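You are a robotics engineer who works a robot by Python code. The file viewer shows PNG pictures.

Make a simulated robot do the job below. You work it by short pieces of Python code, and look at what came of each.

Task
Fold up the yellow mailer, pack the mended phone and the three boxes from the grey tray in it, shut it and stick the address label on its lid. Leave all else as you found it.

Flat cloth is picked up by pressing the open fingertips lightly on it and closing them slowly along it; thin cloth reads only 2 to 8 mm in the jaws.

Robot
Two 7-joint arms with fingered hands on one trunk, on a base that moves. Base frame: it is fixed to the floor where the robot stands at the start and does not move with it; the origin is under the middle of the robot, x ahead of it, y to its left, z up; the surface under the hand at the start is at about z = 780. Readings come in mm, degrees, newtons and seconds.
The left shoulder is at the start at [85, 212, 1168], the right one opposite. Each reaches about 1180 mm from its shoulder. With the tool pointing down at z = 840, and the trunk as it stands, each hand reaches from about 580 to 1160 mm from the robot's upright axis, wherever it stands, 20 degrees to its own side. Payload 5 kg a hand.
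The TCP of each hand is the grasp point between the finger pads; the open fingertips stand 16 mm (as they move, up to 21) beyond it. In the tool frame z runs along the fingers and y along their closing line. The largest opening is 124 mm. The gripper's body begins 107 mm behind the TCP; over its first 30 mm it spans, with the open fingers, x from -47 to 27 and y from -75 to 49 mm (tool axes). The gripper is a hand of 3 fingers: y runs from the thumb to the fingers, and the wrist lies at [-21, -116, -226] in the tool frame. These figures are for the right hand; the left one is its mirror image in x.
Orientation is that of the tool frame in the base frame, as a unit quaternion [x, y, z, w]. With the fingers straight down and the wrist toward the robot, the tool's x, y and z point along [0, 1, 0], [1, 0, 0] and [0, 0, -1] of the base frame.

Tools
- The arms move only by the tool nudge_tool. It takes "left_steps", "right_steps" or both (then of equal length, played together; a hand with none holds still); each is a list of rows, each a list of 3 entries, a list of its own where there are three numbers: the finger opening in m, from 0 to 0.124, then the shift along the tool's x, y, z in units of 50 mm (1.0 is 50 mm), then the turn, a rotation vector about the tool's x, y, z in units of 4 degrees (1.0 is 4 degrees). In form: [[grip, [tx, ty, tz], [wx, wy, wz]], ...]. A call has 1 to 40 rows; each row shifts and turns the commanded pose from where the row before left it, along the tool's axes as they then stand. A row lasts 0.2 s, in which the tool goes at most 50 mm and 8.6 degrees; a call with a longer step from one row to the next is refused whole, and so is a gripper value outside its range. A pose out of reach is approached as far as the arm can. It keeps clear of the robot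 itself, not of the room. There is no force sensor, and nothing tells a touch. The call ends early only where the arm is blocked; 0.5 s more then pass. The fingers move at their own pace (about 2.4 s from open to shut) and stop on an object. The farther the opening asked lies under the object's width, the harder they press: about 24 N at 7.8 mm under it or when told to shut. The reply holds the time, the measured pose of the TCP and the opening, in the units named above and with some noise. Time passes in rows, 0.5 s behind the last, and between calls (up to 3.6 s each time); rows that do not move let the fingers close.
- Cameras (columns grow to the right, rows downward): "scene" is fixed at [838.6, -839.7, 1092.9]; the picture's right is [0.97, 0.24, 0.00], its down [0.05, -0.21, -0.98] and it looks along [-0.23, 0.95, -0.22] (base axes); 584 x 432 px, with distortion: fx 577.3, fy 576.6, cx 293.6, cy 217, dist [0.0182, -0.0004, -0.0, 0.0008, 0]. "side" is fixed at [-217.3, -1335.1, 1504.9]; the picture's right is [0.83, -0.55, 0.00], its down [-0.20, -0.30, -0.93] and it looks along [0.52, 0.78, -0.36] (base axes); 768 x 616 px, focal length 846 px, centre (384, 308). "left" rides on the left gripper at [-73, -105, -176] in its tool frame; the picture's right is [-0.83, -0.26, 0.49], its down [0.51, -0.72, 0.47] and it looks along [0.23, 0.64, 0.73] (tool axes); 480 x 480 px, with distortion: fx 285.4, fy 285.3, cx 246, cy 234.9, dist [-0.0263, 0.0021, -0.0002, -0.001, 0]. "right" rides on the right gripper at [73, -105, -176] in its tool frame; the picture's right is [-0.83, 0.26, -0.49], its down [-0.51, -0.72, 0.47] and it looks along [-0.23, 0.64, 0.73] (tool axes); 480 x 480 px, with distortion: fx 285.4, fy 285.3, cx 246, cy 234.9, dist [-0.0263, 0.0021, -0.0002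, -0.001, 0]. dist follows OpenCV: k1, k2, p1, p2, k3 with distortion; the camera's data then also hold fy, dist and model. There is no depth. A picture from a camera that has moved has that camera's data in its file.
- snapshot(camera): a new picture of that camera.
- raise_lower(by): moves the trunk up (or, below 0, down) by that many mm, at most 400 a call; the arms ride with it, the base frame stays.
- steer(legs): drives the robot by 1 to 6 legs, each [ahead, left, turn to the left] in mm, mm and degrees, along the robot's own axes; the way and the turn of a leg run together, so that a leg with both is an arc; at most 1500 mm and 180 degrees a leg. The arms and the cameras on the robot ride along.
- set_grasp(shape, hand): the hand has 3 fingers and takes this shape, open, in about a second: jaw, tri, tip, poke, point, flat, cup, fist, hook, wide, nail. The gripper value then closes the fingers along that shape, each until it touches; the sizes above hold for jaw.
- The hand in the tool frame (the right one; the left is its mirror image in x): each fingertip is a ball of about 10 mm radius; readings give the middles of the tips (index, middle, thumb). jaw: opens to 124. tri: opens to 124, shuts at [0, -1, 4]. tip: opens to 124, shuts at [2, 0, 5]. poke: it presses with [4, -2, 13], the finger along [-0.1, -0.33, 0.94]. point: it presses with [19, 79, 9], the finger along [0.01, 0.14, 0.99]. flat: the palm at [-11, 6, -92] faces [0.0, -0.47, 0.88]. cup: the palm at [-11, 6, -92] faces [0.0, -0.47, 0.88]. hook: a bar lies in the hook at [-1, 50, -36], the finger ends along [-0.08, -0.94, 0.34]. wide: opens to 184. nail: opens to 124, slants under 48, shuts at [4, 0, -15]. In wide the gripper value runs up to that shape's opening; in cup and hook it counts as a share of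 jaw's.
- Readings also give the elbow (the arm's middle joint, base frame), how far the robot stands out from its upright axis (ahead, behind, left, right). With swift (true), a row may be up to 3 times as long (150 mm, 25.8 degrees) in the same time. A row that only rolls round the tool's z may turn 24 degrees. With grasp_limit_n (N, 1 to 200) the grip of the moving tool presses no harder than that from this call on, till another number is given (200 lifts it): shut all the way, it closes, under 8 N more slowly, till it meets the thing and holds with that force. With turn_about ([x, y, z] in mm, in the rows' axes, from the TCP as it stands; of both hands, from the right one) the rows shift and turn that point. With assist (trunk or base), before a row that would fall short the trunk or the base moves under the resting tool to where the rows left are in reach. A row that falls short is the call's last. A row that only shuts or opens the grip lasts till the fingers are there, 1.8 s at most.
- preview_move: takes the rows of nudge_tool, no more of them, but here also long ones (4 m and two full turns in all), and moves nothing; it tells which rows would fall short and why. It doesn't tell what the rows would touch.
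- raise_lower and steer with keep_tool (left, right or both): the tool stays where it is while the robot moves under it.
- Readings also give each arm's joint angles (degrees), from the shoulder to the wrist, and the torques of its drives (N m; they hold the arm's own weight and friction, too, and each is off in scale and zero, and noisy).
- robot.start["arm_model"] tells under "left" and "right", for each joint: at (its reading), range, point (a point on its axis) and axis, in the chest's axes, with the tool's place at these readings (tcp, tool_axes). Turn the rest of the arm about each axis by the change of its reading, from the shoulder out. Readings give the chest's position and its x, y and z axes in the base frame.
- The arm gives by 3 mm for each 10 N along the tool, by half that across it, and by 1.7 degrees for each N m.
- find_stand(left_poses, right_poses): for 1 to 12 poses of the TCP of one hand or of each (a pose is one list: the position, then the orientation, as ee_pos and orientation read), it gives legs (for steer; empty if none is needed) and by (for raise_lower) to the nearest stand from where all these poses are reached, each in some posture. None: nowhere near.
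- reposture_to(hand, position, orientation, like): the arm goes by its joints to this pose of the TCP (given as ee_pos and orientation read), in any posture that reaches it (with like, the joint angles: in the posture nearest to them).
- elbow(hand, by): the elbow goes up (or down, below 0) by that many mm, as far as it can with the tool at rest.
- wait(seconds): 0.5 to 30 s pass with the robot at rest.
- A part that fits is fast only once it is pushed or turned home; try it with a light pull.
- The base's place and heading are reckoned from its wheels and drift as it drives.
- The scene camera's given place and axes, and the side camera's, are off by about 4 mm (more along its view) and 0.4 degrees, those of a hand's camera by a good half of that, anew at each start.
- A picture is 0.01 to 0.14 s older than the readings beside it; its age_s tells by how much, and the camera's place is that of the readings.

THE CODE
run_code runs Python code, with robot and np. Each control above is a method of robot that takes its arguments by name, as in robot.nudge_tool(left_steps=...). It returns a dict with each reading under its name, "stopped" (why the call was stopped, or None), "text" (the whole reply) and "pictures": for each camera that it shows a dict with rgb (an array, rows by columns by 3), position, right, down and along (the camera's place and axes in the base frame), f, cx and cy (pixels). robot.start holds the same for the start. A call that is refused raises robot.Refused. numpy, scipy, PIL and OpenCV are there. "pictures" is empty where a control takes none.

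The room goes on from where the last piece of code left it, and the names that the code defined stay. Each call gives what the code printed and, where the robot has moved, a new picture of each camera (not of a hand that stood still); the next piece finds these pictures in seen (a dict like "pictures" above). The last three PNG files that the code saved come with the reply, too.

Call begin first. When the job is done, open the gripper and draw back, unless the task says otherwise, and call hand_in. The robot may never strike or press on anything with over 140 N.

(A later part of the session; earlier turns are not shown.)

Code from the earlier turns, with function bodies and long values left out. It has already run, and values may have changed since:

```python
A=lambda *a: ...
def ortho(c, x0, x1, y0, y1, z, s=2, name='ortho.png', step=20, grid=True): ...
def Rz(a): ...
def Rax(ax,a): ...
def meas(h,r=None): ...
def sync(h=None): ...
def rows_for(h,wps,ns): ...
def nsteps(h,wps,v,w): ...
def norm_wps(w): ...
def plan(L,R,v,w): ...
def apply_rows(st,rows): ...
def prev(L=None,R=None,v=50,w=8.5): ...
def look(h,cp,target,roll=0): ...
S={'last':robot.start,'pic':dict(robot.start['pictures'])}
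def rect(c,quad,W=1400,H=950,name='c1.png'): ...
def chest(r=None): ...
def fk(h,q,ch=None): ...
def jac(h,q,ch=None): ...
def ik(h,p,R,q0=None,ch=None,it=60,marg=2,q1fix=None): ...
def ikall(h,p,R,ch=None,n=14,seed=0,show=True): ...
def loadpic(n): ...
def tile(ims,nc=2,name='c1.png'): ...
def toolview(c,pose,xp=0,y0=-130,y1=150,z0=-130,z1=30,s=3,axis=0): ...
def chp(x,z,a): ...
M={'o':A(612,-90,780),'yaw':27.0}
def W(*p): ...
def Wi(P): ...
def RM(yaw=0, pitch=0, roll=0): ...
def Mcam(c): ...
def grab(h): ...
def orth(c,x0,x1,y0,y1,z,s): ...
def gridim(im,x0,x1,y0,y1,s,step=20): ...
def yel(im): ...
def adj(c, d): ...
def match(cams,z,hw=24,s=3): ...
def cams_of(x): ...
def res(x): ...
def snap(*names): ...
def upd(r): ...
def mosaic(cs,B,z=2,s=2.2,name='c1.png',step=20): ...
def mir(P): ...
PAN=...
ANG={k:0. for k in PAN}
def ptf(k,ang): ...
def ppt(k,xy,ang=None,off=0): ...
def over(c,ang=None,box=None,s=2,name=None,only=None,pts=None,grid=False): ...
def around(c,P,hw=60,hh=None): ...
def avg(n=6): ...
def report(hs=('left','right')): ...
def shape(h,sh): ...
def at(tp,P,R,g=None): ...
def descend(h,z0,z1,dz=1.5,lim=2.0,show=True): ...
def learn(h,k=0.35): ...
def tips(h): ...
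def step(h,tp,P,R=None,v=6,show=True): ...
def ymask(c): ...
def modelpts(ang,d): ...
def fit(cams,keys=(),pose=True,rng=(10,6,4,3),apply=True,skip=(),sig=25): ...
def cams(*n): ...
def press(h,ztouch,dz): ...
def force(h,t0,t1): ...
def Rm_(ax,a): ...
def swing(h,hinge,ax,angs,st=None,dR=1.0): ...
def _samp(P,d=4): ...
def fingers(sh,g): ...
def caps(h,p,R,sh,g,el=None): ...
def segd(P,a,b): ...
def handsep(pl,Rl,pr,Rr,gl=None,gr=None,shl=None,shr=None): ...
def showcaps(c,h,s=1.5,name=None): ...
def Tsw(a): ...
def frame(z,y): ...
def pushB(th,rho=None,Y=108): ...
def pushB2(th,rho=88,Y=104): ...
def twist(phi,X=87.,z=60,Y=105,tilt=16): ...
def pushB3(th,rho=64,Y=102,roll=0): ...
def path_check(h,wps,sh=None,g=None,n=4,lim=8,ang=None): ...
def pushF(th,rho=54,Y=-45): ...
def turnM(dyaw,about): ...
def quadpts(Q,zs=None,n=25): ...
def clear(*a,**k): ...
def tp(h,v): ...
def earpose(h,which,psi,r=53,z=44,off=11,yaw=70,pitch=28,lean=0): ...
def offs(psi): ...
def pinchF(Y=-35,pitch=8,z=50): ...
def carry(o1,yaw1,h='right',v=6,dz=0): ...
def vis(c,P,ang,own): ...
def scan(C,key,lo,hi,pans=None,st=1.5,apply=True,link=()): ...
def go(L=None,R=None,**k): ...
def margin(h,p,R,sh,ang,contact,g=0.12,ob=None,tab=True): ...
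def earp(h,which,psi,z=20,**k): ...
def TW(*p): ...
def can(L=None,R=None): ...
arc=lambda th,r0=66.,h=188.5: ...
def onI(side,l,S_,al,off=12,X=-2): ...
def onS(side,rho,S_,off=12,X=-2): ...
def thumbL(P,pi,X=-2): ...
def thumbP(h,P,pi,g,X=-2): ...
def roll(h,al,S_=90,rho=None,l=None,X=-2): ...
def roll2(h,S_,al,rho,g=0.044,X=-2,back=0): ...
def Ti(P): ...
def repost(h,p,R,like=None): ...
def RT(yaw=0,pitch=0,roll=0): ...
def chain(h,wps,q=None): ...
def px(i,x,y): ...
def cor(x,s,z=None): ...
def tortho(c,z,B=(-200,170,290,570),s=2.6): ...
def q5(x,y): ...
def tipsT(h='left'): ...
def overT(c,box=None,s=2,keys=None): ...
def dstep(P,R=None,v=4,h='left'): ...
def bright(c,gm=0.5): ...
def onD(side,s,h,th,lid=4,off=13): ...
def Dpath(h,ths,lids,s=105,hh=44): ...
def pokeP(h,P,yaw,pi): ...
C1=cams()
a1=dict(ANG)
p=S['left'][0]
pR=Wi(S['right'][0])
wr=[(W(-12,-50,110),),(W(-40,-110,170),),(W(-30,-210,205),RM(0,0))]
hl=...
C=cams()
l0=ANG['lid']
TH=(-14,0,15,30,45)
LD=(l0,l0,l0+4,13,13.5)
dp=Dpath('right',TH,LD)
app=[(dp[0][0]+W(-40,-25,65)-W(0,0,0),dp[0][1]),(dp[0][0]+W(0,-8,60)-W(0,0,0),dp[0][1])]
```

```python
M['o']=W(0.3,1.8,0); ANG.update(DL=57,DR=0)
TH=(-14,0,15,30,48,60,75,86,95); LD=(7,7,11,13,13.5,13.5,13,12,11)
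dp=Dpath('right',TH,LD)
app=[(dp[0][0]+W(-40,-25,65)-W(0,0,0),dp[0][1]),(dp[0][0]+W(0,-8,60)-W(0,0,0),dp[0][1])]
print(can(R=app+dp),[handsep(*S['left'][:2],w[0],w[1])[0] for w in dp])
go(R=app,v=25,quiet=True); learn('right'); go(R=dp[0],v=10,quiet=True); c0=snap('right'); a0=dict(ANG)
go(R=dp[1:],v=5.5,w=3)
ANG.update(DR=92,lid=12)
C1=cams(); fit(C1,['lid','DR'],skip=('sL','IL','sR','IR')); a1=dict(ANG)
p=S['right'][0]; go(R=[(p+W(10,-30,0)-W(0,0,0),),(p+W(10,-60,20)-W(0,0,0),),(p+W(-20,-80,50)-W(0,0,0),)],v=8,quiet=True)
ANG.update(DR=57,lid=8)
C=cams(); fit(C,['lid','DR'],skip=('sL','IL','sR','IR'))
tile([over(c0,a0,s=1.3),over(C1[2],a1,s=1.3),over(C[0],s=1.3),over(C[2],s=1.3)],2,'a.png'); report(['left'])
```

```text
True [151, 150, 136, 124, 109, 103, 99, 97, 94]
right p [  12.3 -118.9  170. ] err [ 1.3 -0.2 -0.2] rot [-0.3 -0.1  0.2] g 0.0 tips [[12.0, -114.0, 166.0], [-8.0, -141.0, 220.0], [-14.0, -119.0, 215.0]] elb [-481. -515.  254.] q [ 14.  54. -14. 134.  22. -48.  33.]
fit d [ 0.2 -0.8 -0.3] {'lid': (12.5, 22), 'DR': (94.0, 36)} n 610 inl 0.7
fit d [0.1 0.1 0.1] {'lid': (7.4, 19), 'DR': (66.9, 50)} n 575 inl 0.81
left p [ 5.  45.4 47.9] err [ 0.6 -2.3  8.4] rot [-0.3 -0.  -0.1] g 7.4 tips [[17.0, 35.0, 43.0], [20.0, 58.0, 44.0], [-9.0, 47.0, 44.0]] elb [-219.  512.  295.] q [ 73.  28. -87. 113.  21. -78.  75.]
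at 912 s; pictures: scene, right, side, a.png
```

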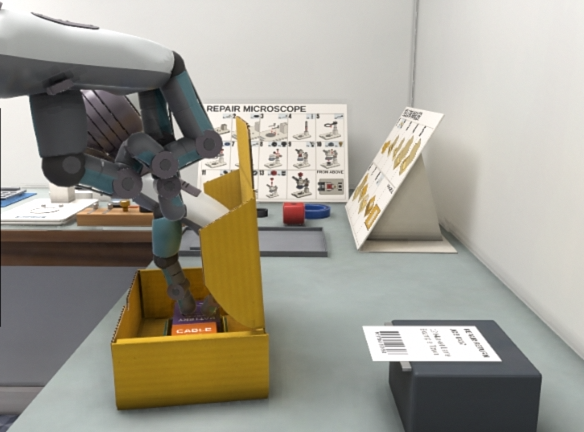

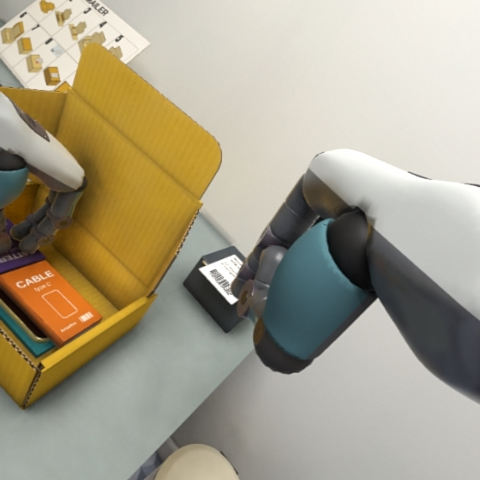

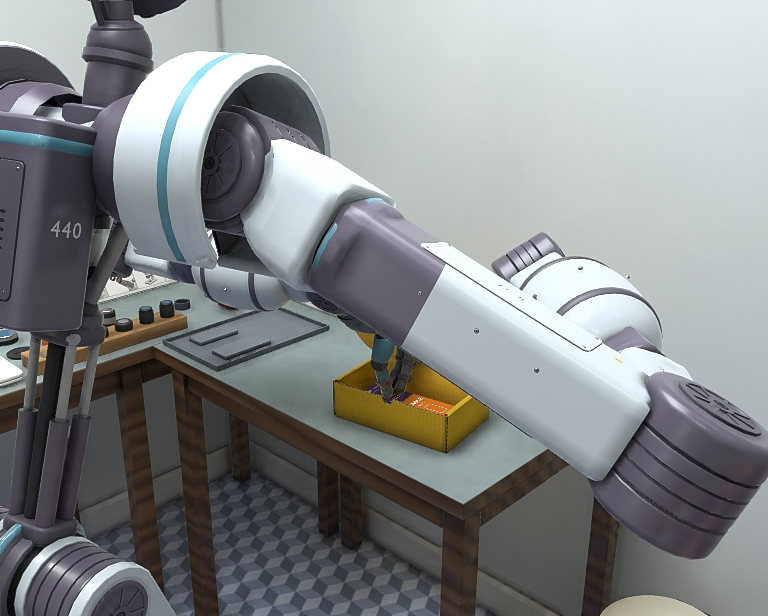

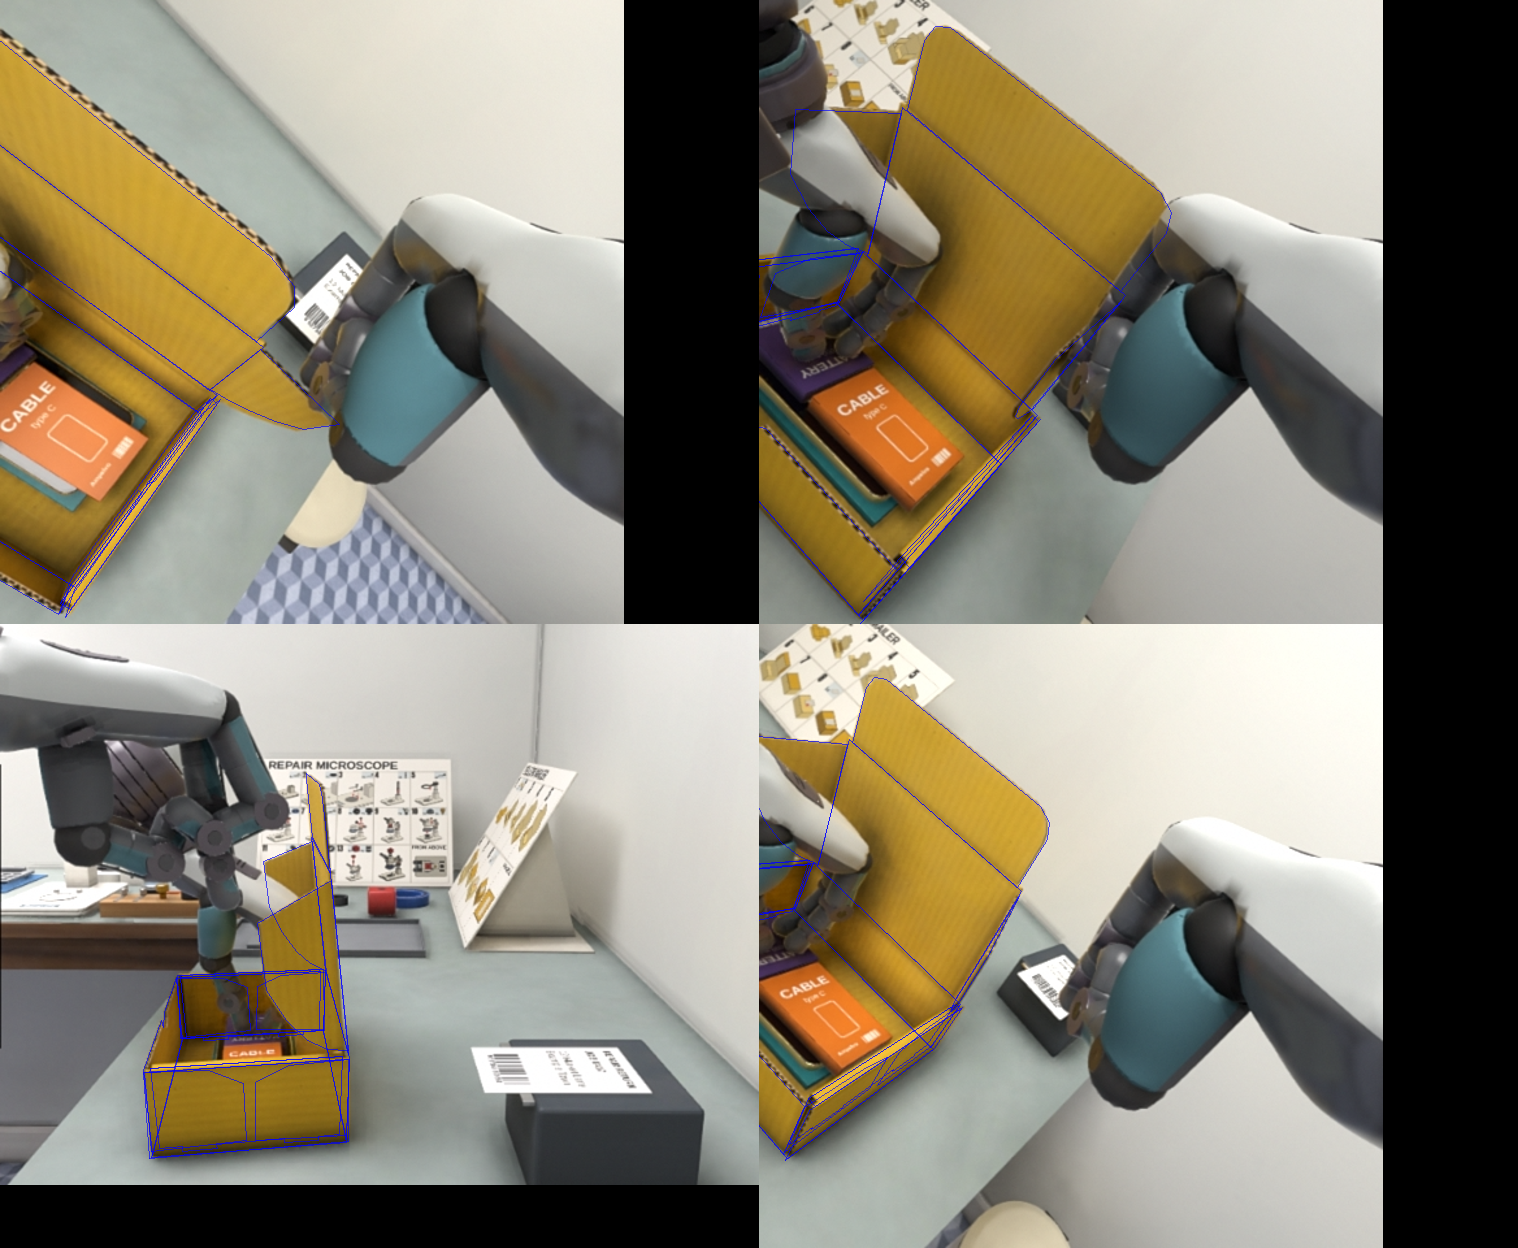

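```python
pL=Wi(S['left'][0])
go(L=[(W(pL[0],pL[1],56),)],v=6,quiet=True)
go(L=[(W(-15,46,105),),(W(-55,60,160),),(W(-70,200,190),RM(-25,10))],v=25,quiet=True)
go(R=(W(-50,-190,260),RM(10,10)),v=25,quiet=True); shape('right','jaw')
C=cams(); fit(C,['lid','DR','DL','T'],skip=('sL','IL','sR','IR'))
def Tp(l,lid,T,pi,Y=0,g=None,yaw=0): return at(A(0,0,4),ppt('T',(287+l,Y),dict(ANG,lid=lid,T=T)),RM(yaw,pi),g)
l0=ANG['lid']
TS=((l0,0,l0-2),(l0-2,15,25),(0,35,42),(-5,55,55),(-8,75,62),(-8,90,68),(-8,100,72))
for h,Y in (('right',-20),('left',20)):
    tp_=[Tp(42,*s,Y) for s in TS]; chain(h,tp_); print(can(**{h[0].upper():tp_}))
tile([over(c,s=1.3) for c in C],2,'a.png')
```

```text
fit d [-0.2  0.9  0.3] {'lid': (7.9, 15), 'DR': (65.3, 50), 'DL': (55.8, 32), 'T': (-6.0, 63)} n 633 inl 0.69
 tcpT [  23. -103.  259.] q [  55.   38.  -37.  129.   23. -101.   53.] 0 elb [ 494. -681. 1028.] wristT [-109. -149.  472.]
 tcpT [  17. -104.  257.] q [ 47.  42. -42. 136.   1. -88.  58.] 0 elb [ 457. -730. 1012.] wristT [-176. -162.  413.]
 tcpT [  22. -103.  252.] q [ 39.  44. -46. 136. -24. -75.  66.] 0 elb [ 418. -763.  995.] wristT [-208. -168.  343.]
 tcpT [  25. -102.  243.] q [ 33.  44. -47. 133. -45. -67.  76.] 0 elb [ 385. -778.  979.] wristT [-218. -170.  278.]
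 tcpT [  25. -102.  231.] q [ 29.  43. -48. 129. -58. -63.  84.] 0 elb [ 366. -782.  969.] wristT [-220. -170.  235.]
 tcpT [  22. -103.  221.] q [ 27.  42. -49. 125. -70. -61.  91.] 0 elb [ 352. -783.  961.] wristT [-223. -171.  198.]
 tcpT [  21. -103.  213.] q [ 26.  42. -49. 122. -77. -62.  97.] 0 elb [ 345. -782.  957.] wristT [-221. -170.  173.]
True
 tcpT [ 15. -63. 259.] q [ 86.  22. -77. 117.  31. -97.  79.] 0 elb [ 258.  148. 1163.] wristT [-125.  -68.  472.]
 tcpT [ 10. -64. 257.] q [ 85.  24. -86. 124.   7. -97.  85.] 0 elb [ 244.  154. 1150.] wristT [-191.  -81.  413.]
 tcpT [ 14. -63. 252.] q [ 83.  24. -95. 124. -16. -97.  91.] 0 elb [ 236.  153. 1134.] wristT [-223.  -87.  343.]
 tcpT [ 18. -63. 243.] q [  82.   23. -102.  121.  -33.  -97.   95.] 0 elb [ 232.  146. 1119.] wristT [-234.  -89.  278.]
 tcpT [ 18. -63. 231.] q [  80.   22. -105.  117.  -43.  -98.   98.] 0 elb [ 231.  140. 1108.] wristT [-236.  -90.  235.]
 tcpT [ 14. -63. 221.] q [  79.   22. -108.  114.  -50. -100.  101.] 0 elb [ 231.  133. 1097.] wristT [-238.  -90.  198.]
 tcpT [ 14. -64. 213.] q [  79.   21. -110.  111.  -55. -101.  102.] 0 elb [ 231.  127. 1090.] wristT [-237.  -90.  173.]
True
at 919 s; pictures: scene, right, left, side, a.png
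```

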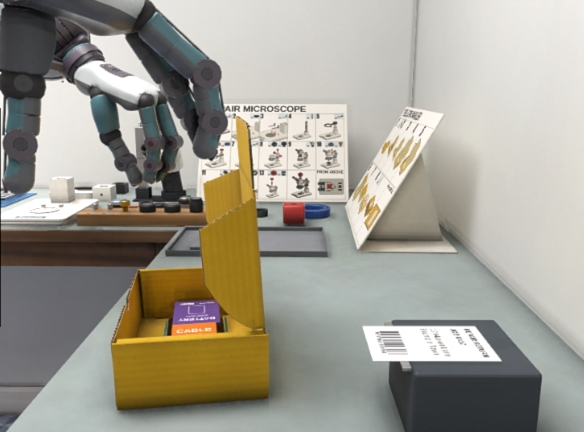

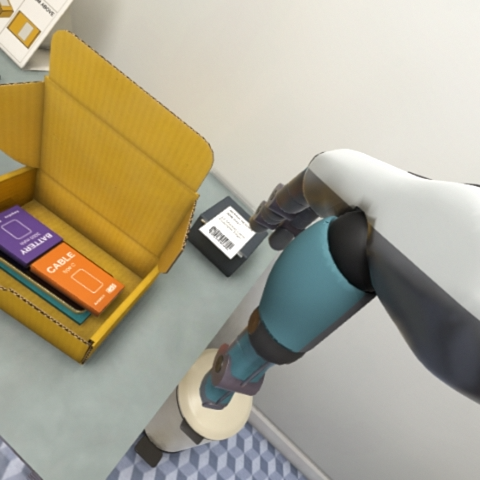

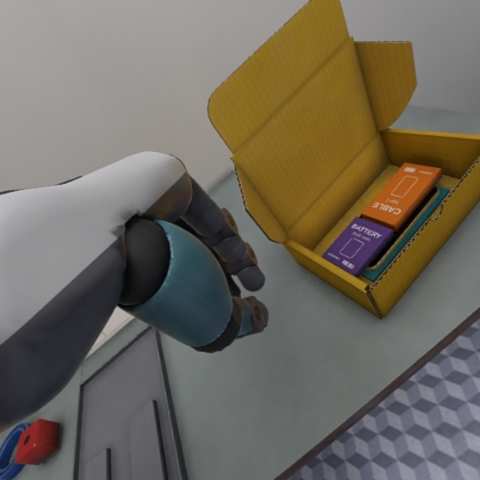

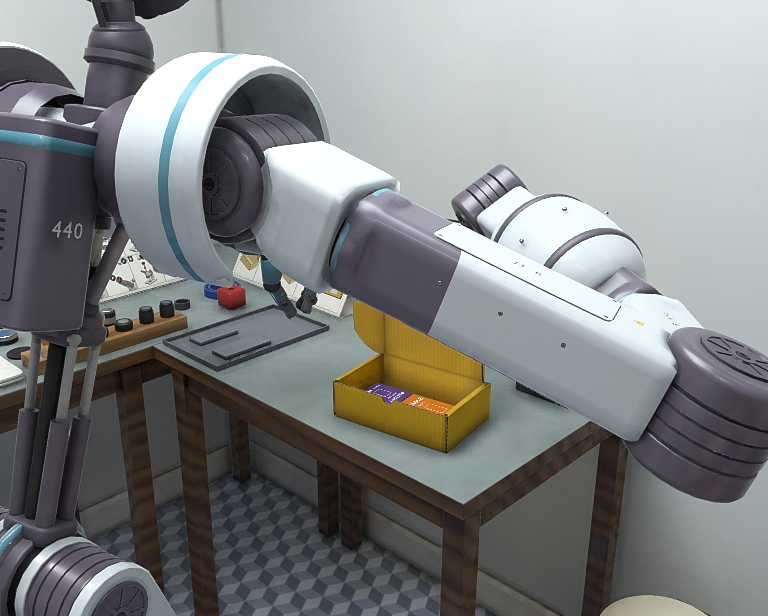

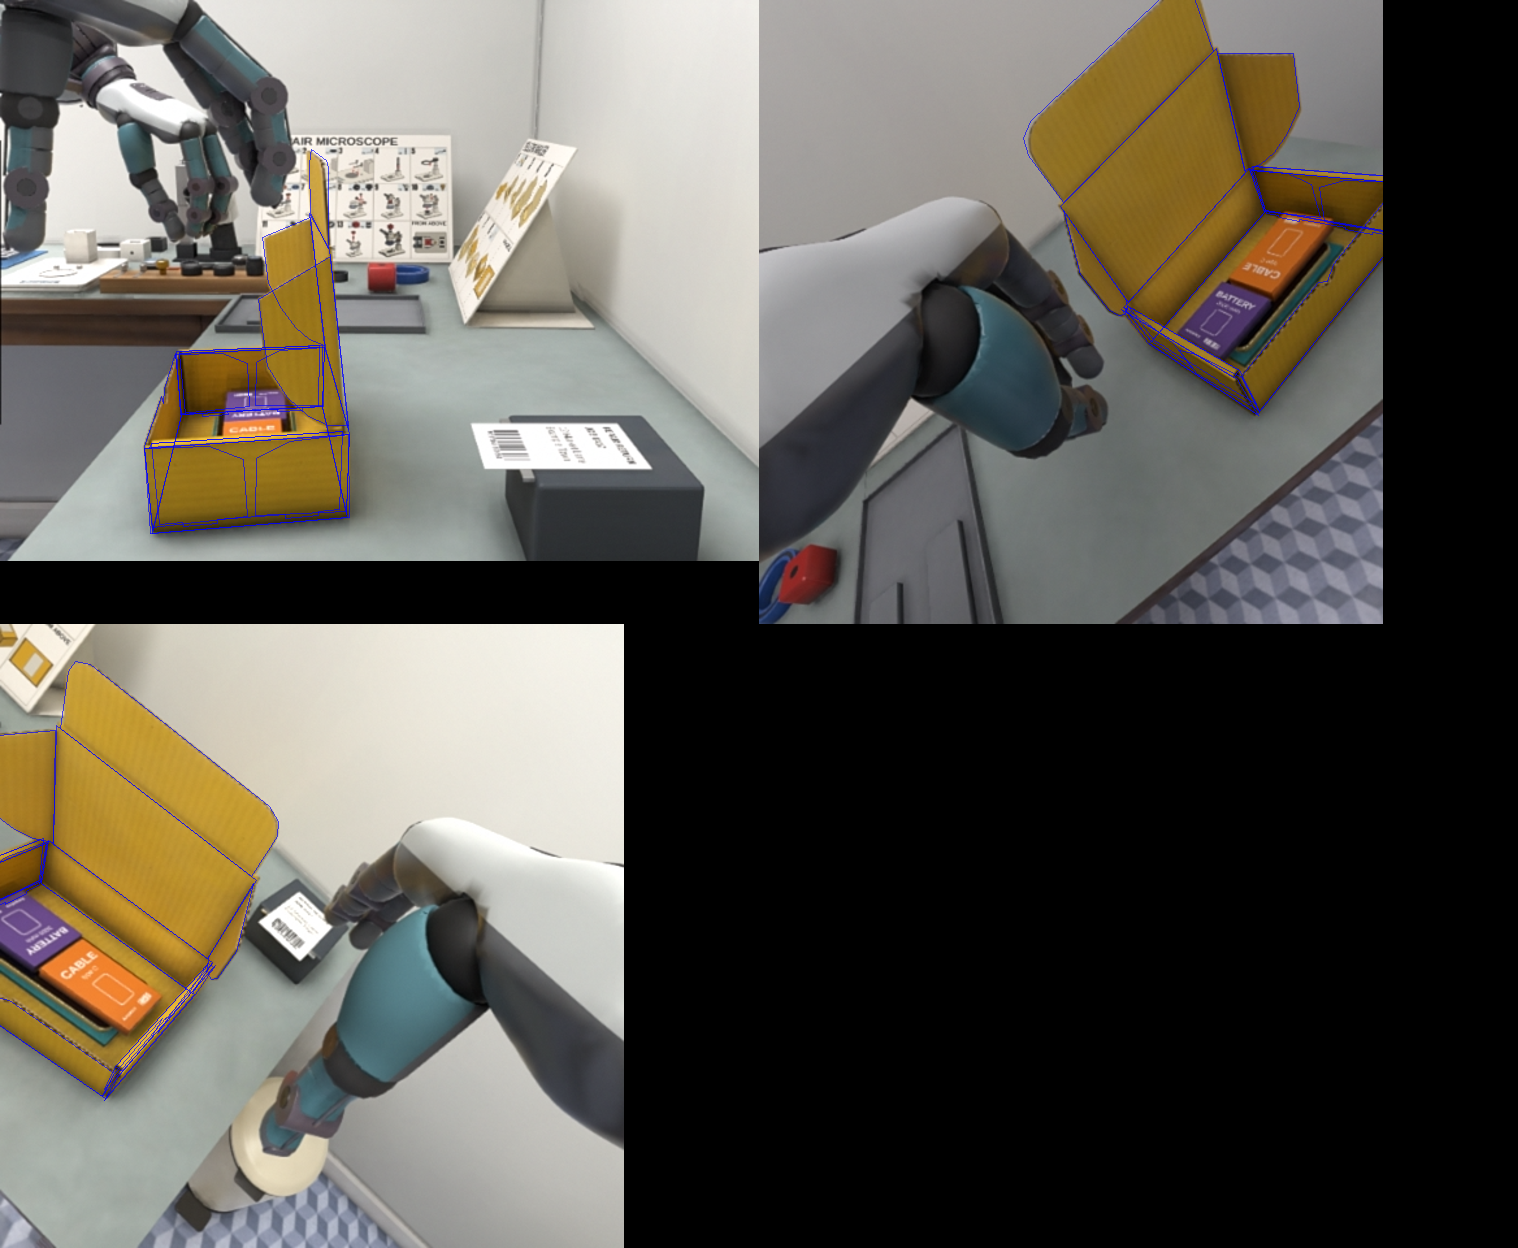

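```python
ANG['T']=-3; l0=7.7
go(L=(W(-50,250,190),RM(-35,10)),v=25,quiet=True)
G=Tp(42,l0,-3,3,0,0.04)
app=[(W(-20,-120,330),RM(0,5),0.04),(G[0]+A(0,0,60),G[1],0.04)]
TS=((l0-2,13,22),(0,35,42),(-5,55,55),(-8,75,62),(-8,90,68),(-8,99,72))
tp_=[Tp(42,*s,0) for s in TS]
path_check('right',app+[G]); print(can(R=app+[G]+tp_),[handsep(*S['left'][:2],w[0],w[1])[0] for w in tp_])
go(R=app,v=25,quiet=True); learn('right'); go(R=G,v=10)
go(R=(None,None,0.0),quiet=True,grasp_limit_n=200); upd(robot.wait(seconds=0.7)); print(S['last']['right_fingertips'],S['last']['right_grip_width'])
c0=snap('scene'); a0=dict(ANG)
go(R=tp_[:3],v=4,w=3); print(S['last']['right_fingertips'],S['last']['right_grip_width'])
ANG.update(lid=-5,T=55)
C=cams(); fit(C,['lid','T'],skip=('sL','IL','sR','IR'))
tile([over(c0,a0,s=1.3)]+[over(c,s=1.3) for c in C],2,'a.png')
```

```text
right [ -43. -173.  277.]  IKFAIL
   right [ -35. -155.  295.]  IKFAIL
   right [ -28. -138.  312.]  IKFAIL
True [149, 144, 150, 159, 161, 163]
right p [ 62.5   0.2 258.9] err [ 0.4  0.2 -0.4] rot [-0.1 -0.1  0. ] g 39.9 tips [[92.0, 8.0, 256.0], [91.0, -16.0, 256.0], [32.0, 0.0, 253.0]] elb [-226. -369.  256.] q [  58.   36.  -41.  127.   25. -103.   55.]
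[[6.4, 6.7, 3.9], [-17.3, 7.1, 5.3], [-0.7, -9.6, 2.9]] 0.3
right p [ 57.9  -0.4 249. ] err [-3.7 -0.4  5.6] rot [-0.3 -0.1  0.3] g 0.3 tips [[67.0, 7.0, 253.0], [67.0, -18.0, 254.0], [54.0, -2.0, 242.0]] elb [-352. -429.  210.] q [ 38.  44. -54. 132. -45. -71.  77.]
[[6.8, 8.7, 5.1], [-17.4, 9.6, 4.9], [-1.7, -7.9, 1.4]] 0.3
fit d [ 4.8 -0.2 -1.3] {'lid': (1.7, 21), 'T': (32.8, 55)} n 539 inl 0.76
at 932 s; pictures: scene, right, left, side, a.png
```

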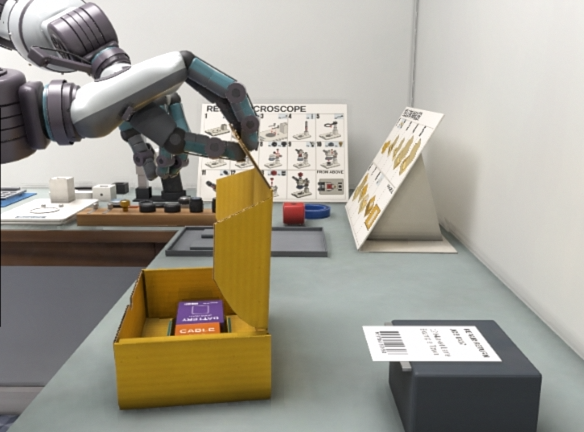

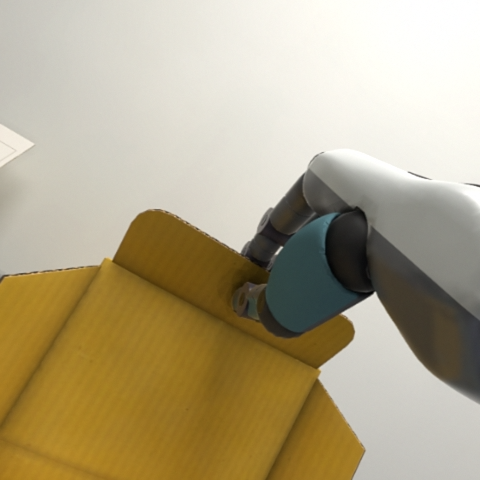

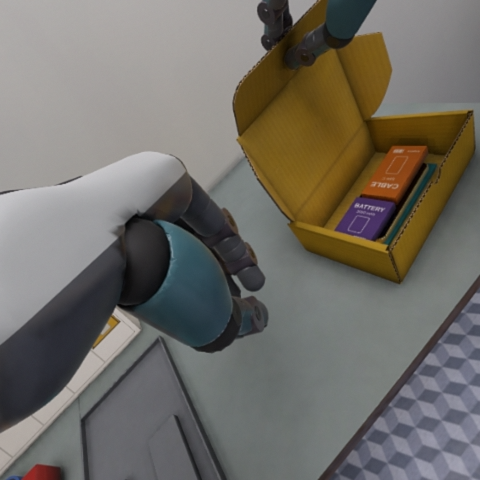

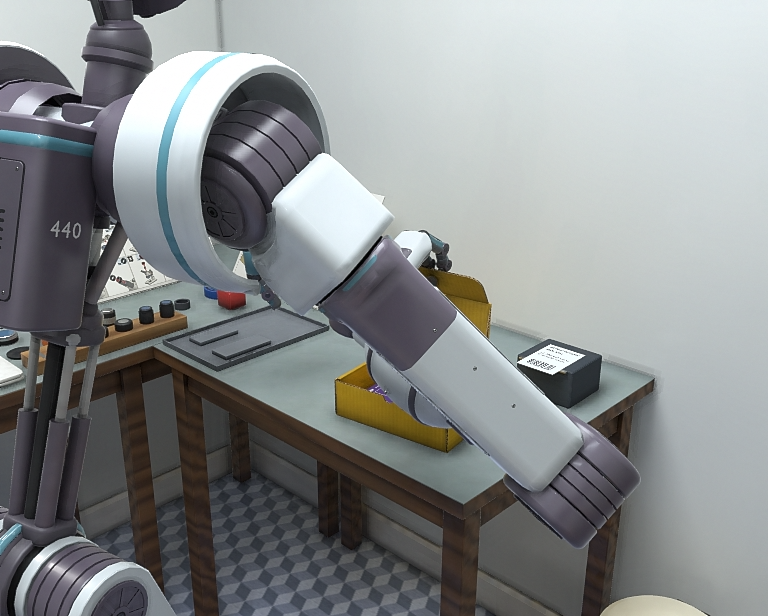

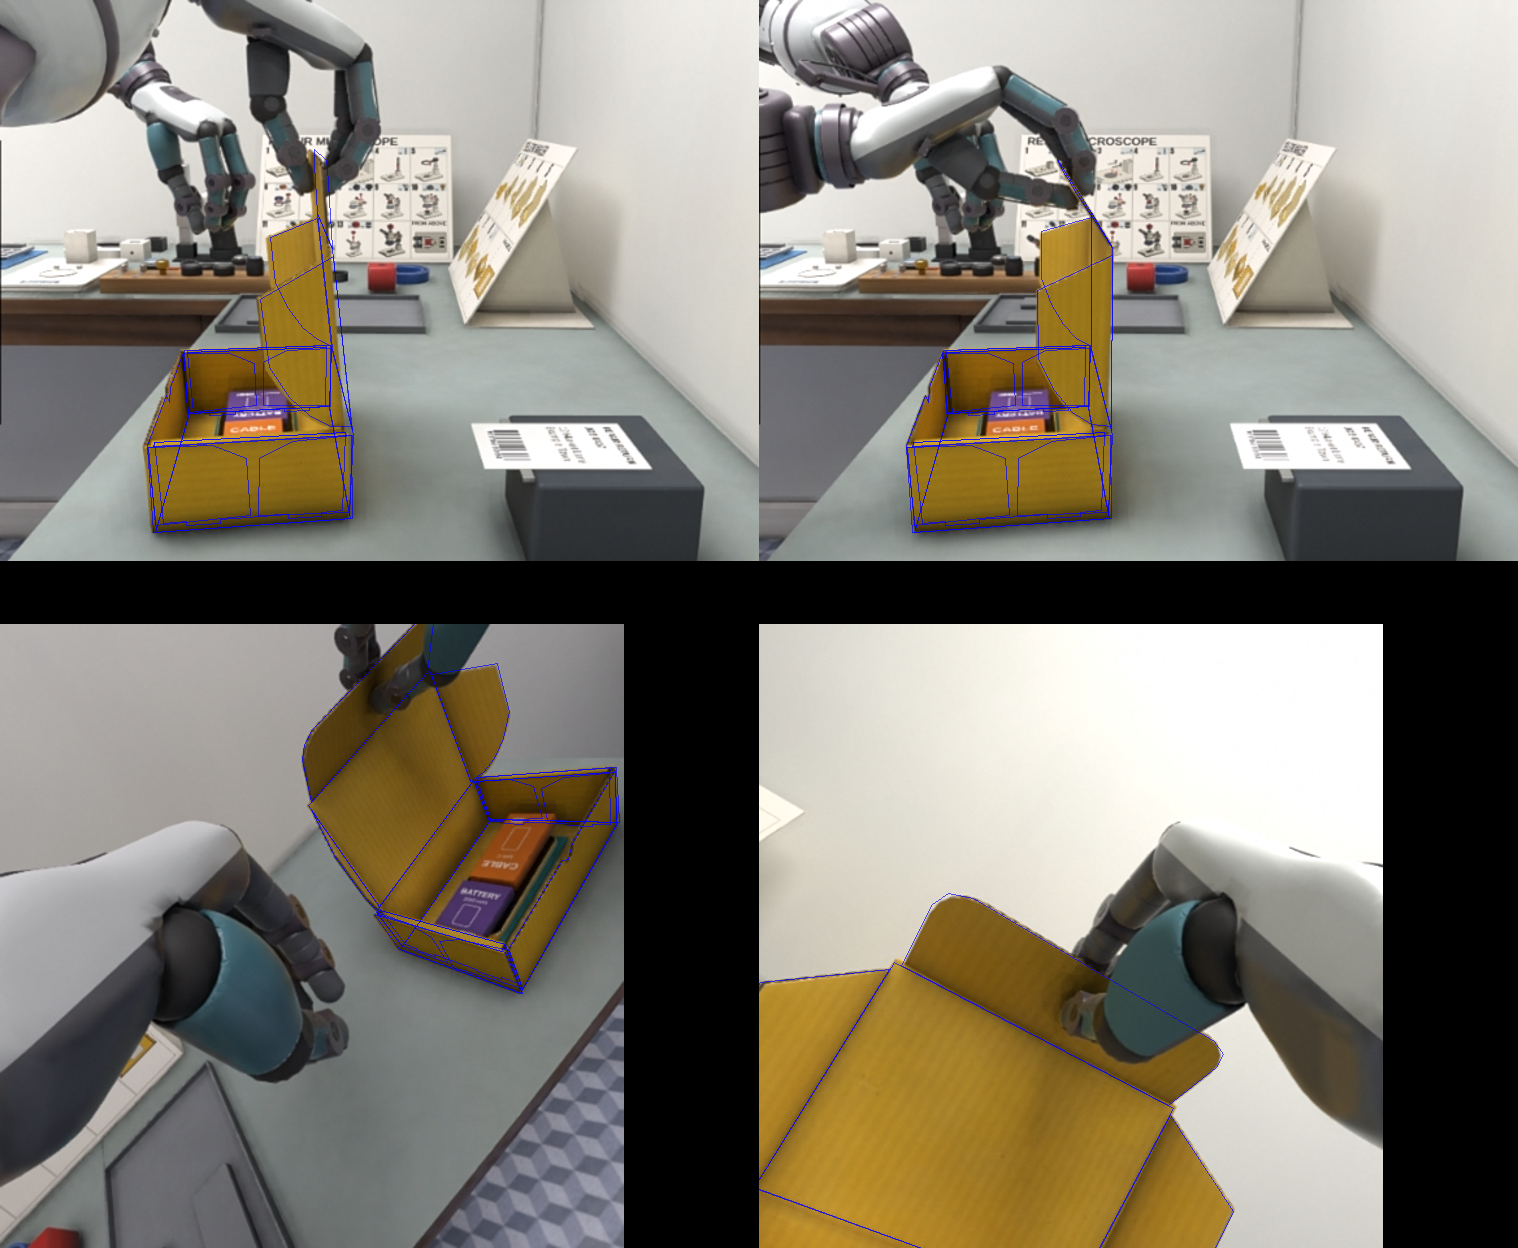

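```python
TS=((-3,58,56),(-5,72,62),(-6,88,68))
tp_=[Tp(42,*s,0) for s in TS]
go(R=tp_,v=3,w=2); print(S['last']['right_fingertips'],S['last']['right_grip_width'])
ANG.update(lid=-5,T=82)
C=cams(); fit(C,['lid','T'],skip=('sL','IL','sR','IR'))
tile([over(c,s=1.3) for c in C]+[over(C[0],box=(150,90,330,260),s=3.6)],2,'a.png')
```

```text
right p [ 51.2   1.7 226.1] err [-2.   1.7  4.6] rot [-0.4 -0.4  0.4] g 1.0 tips [[58.0, 10.0, 232.0], [59.0, -13.0, 232.0], [51.0, 1.0, 216.0]] elb [-377. -430.  195.] q [ 34.  42. -57. 125. -69. -68.  91.]
[[7.9, 7.9, 4.2], [-14.7, 7.8, 5.1], [-0.6, -9.0, 3.6]] 1.0
fit d [ 0.1  0.2 -0.1] {'lid': (-3.8, 20), 'T': (79.6, 54)} n 536 inl 0.62
at 935 s; pictures: scene, right, side, a.png
```

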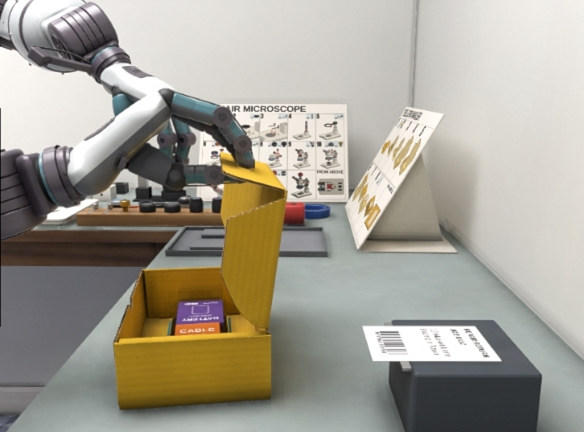

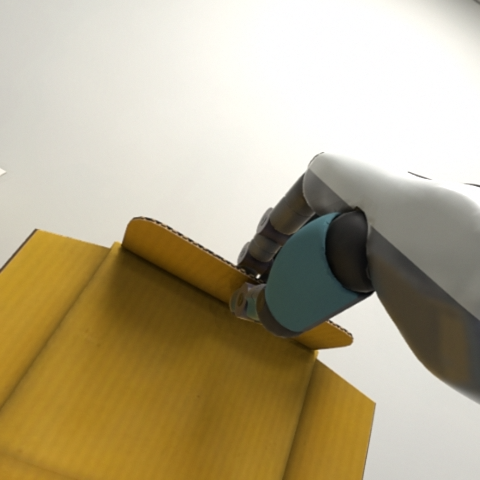

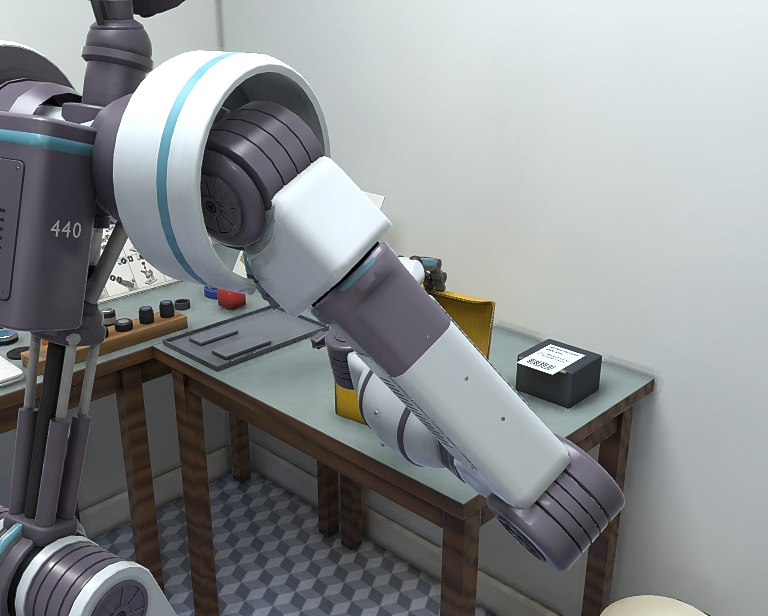

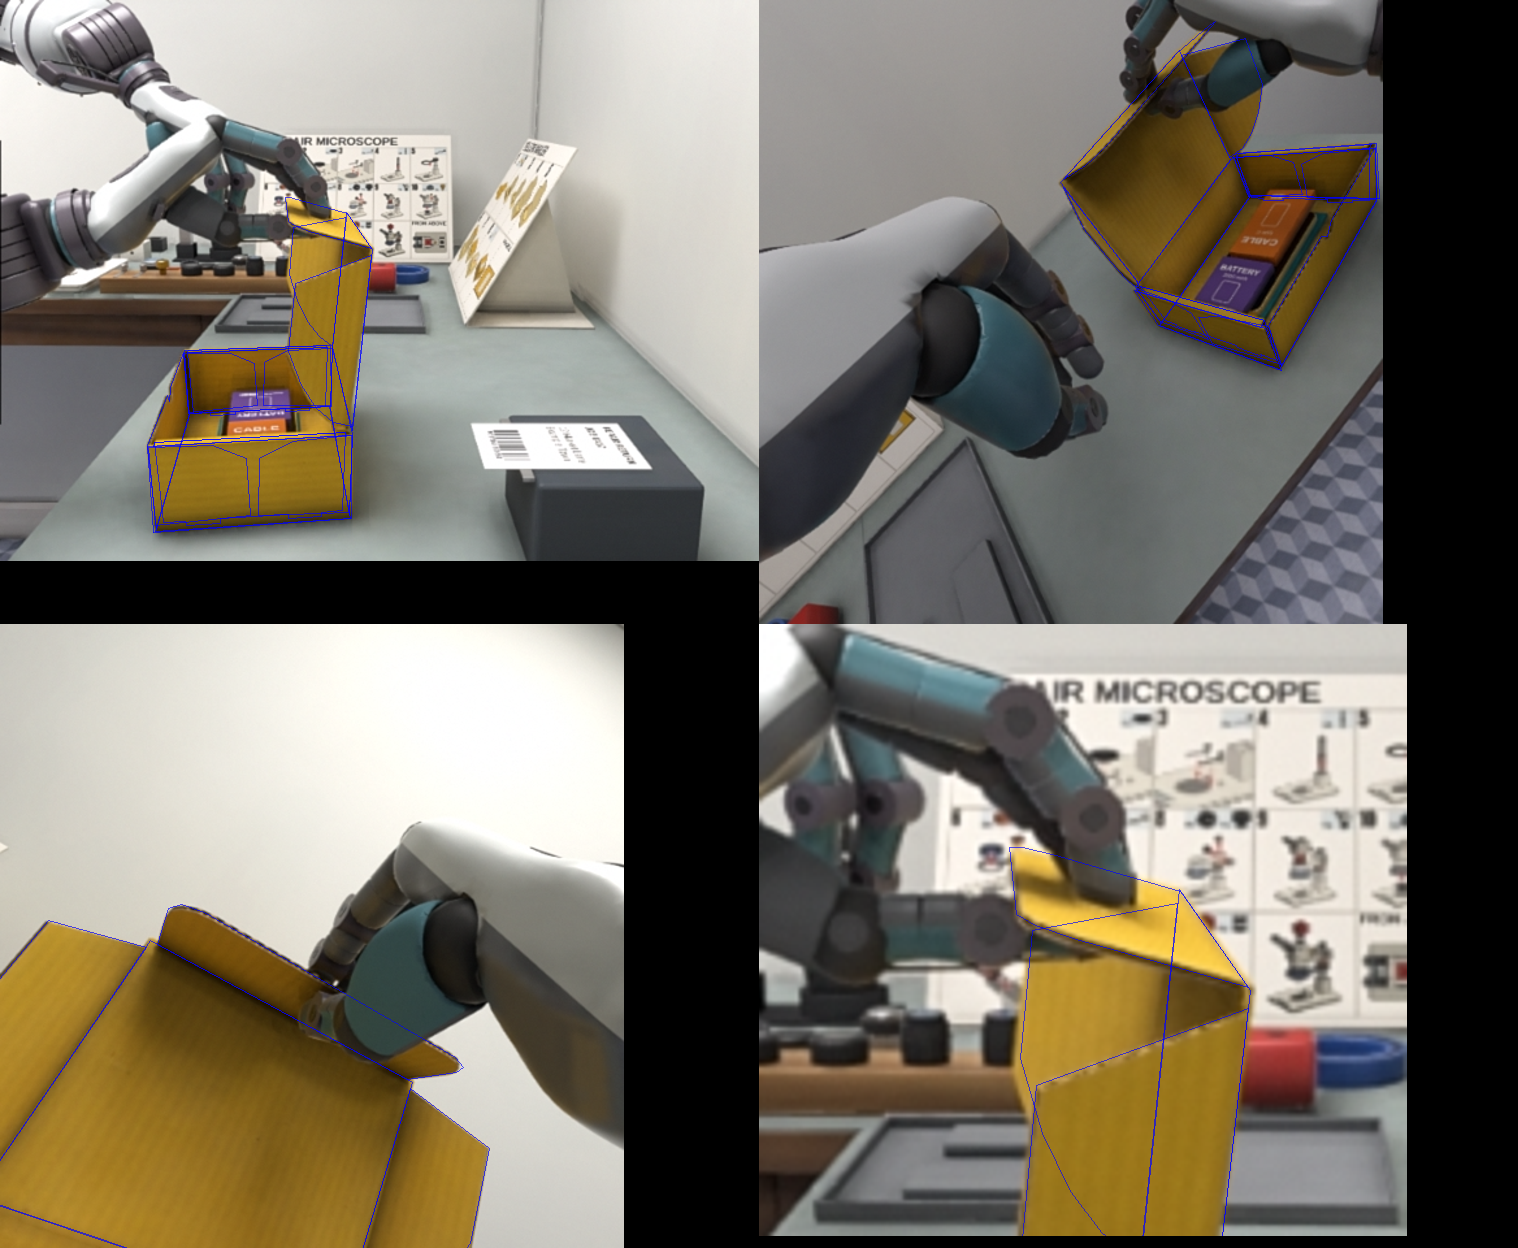

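```python
w=Tp(42,-7,106,76,0); clear('right',w[0],w[1],'jaw',0,{'T':100,'lid':-6},lim=40)
go(R=w,v=3,w=2); print(S['last']['right_fingertips'])
ANG.update(lid=-5,T=97)
C1=cams(); fit(C1,['lid','T'],skip=('sL','IL','sR','IR')); a1=dict(ANG)
go(R=Tp(42,-3,74,66,0),v=4,w=3)
go(R=(None,None,0.03),quiet=True); upd(robot.wait(seconds=0.5))
p,R,_=S['right']; go(R=[(p-R[:,2]*50,R),(p-R[:,2]*70+A(0,0,10),R)],v=10,quiet=True)
ANG.update(lid=0,T=68)
C=cams(); fit(C,['lid','T'],skip=('sL','IL','sR','IR'))
tile([over(C1[0],a1,box=(150,90,330,260),s=3.6),over(C[0],box=(150,90,330,260),s=3.6)]+[over(c,s=1.3) for c in C[1:]],2,'a.png'); report(['right'])
```

```text
right [ 55.   0. 208.] th0-T:34 th1-T:1 th2-T:-0 ix0-T:28 ix1-T:6 ix2-T:-7 md0-T:35 md1-T:8 md2-T:-8 
right p [ 53.8   0.2 212.6] err [-1.4  0.2  4.4] rot [-0.1 -0.6  0.4] g 0.0 tips [[59.0, 8.0, 218.0], [61.0, -14.0, 219.0], [54.0, -0.0, 201.0]] elb [-377. -426.  185.] q [ 34.  41. -59. 119. -82. -70. 100.]
[[7.8, 6.8, 3.8], [-14.7, 7.8, 5.1], [-0.2, -10.9, 2.5]]
fit d [-0.2 -0.3  0. ] {'lid': (-5.8, 20), 'T': (100.5, 54)} n 501 inl 0.76
right p [ 47.5   0.7 231.2] err [-0.6  0.7  0.9] rot [-0.1  0.1  0.4] g 0.0 tips [[54.0, 8.0, 236.0], [54.0, -13.0, 237.0], [45.0, 0.0, 220.0]] elb [-374. -430.  190.] q [ 34.  42. -56. 127. -65. -69.  87.]
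fit d [-0.1 -0.1  0.3] {'lid': (3.0, 26), 'T': (63.0, 47)} n 499 inl 0.76
right p [-15.2  -1.  269.2] err [ 0.6 -1.2  0.4] rot [-0.1  0.3  0.3] g 30.7 tips [[-0.0, 8.0, 290.0], [0.0, -16.0, 290.0], [-22.0, -1.0, 244.0]] elb [-397. -446.  194.] q [ 31.  44. -58. 137. -66. -74.  81.]
at 942 s; pictures: scene, right, side, a.png
```

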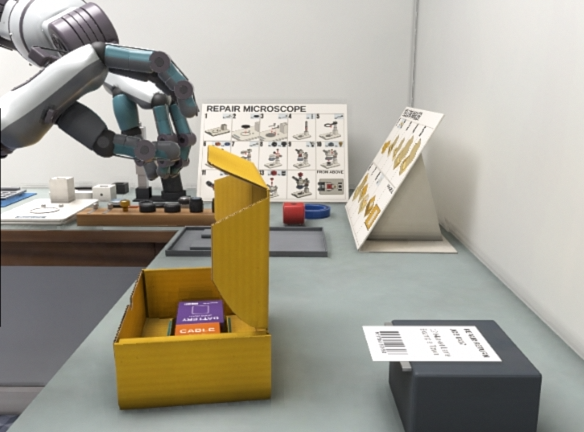

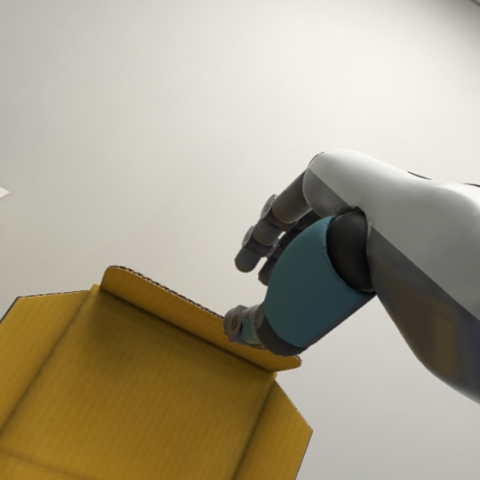

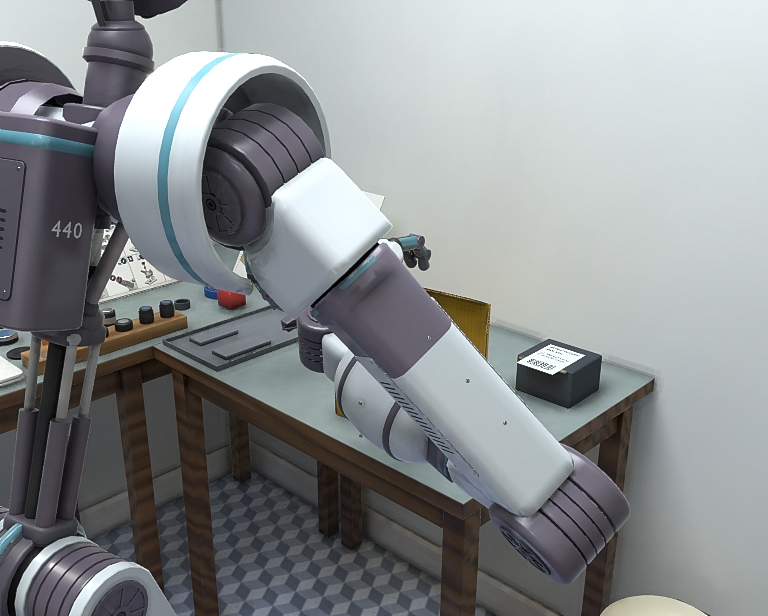

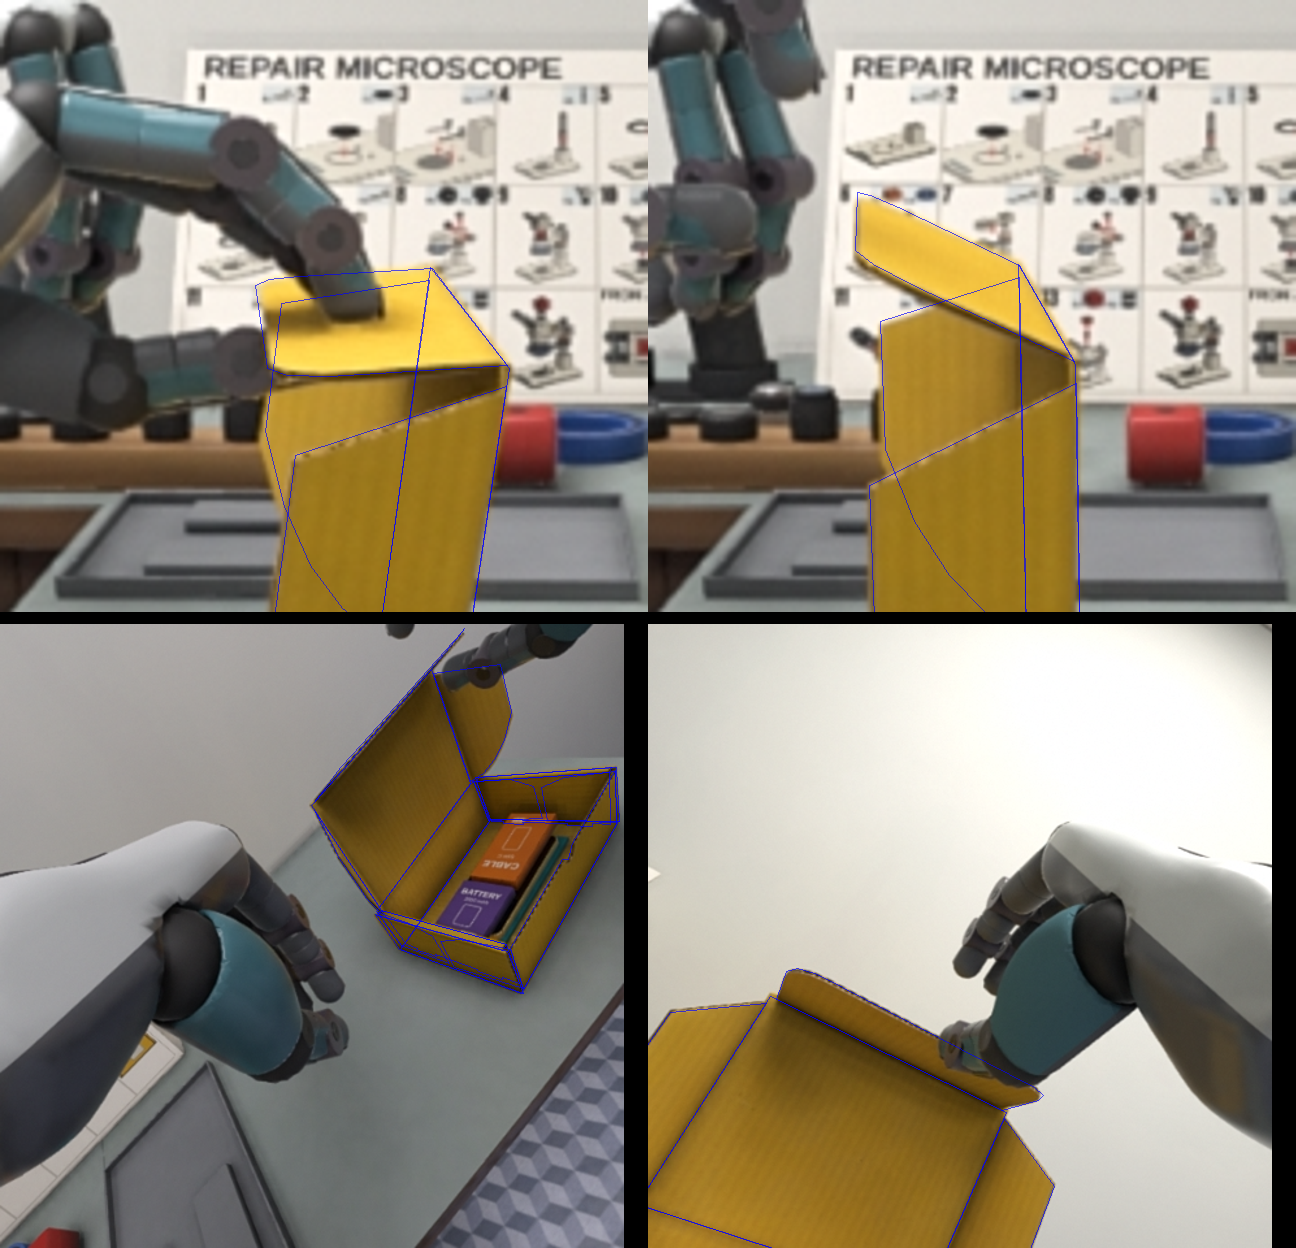

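```python
import inspect
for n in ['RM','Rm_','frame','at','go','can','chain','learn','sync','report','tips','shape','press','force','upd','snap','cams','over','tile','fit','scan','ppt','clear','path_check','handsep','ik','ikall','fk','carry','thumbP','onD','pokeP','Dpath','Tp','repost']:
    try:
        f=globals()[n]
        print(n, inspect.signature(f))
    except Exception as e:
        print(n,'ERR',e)
print(ANG)
print(PAN.keys() if hasattr(PAN,'keys') else PAN)
print(A)
C=cams()
print(C.keys() if hasattr(C,'keys') else type(C))
```

```text
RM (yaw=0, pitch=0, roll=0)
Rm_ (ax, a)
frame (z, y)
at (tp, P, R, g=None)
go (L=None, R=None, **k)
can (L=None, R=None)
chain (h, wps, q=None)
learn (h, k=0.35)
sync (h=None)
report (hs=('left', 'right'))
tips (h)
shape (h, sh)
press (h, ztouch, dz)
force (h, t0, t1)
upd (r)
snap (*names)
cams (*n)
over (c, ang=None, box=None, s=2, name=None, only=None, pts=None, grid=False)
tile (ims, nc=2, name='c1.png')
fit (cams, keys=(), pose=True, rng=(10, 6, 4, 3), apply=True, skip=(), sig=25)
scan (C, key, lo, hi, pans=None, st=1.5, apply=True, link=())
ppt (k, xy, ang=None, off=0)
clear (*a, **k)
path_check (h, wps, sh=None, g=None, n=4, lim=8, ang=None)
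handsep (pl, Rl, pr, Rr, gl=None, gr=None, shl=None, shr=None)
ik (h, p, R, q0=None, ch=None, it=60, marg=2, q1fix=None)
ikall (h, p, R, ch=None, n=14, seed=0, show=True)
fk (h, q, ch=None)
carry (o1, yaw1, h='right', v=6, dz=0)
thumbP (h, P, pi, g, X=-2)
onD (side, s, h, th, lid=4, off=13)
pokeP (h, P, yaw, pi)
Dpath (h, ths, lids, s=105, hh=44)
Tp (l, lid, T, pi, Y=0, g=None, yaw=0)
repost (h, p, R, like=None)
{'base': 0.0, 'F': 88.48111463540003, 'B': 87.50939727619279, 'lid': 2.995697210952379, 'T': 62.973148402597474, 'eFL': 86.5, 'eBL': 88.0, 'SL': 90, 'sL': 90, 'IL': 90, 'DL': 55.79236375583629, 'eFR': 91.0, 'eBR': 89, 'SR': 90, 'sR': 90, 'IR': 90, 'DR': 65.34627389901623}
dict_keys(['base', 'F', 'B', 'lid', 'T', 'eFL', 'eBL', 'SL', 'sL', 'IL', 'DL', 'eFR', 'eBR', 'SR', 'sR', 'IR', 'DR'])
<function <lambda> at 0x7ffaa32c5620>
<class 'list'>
at 942 s; pictures: none, as the robot has not moved
```

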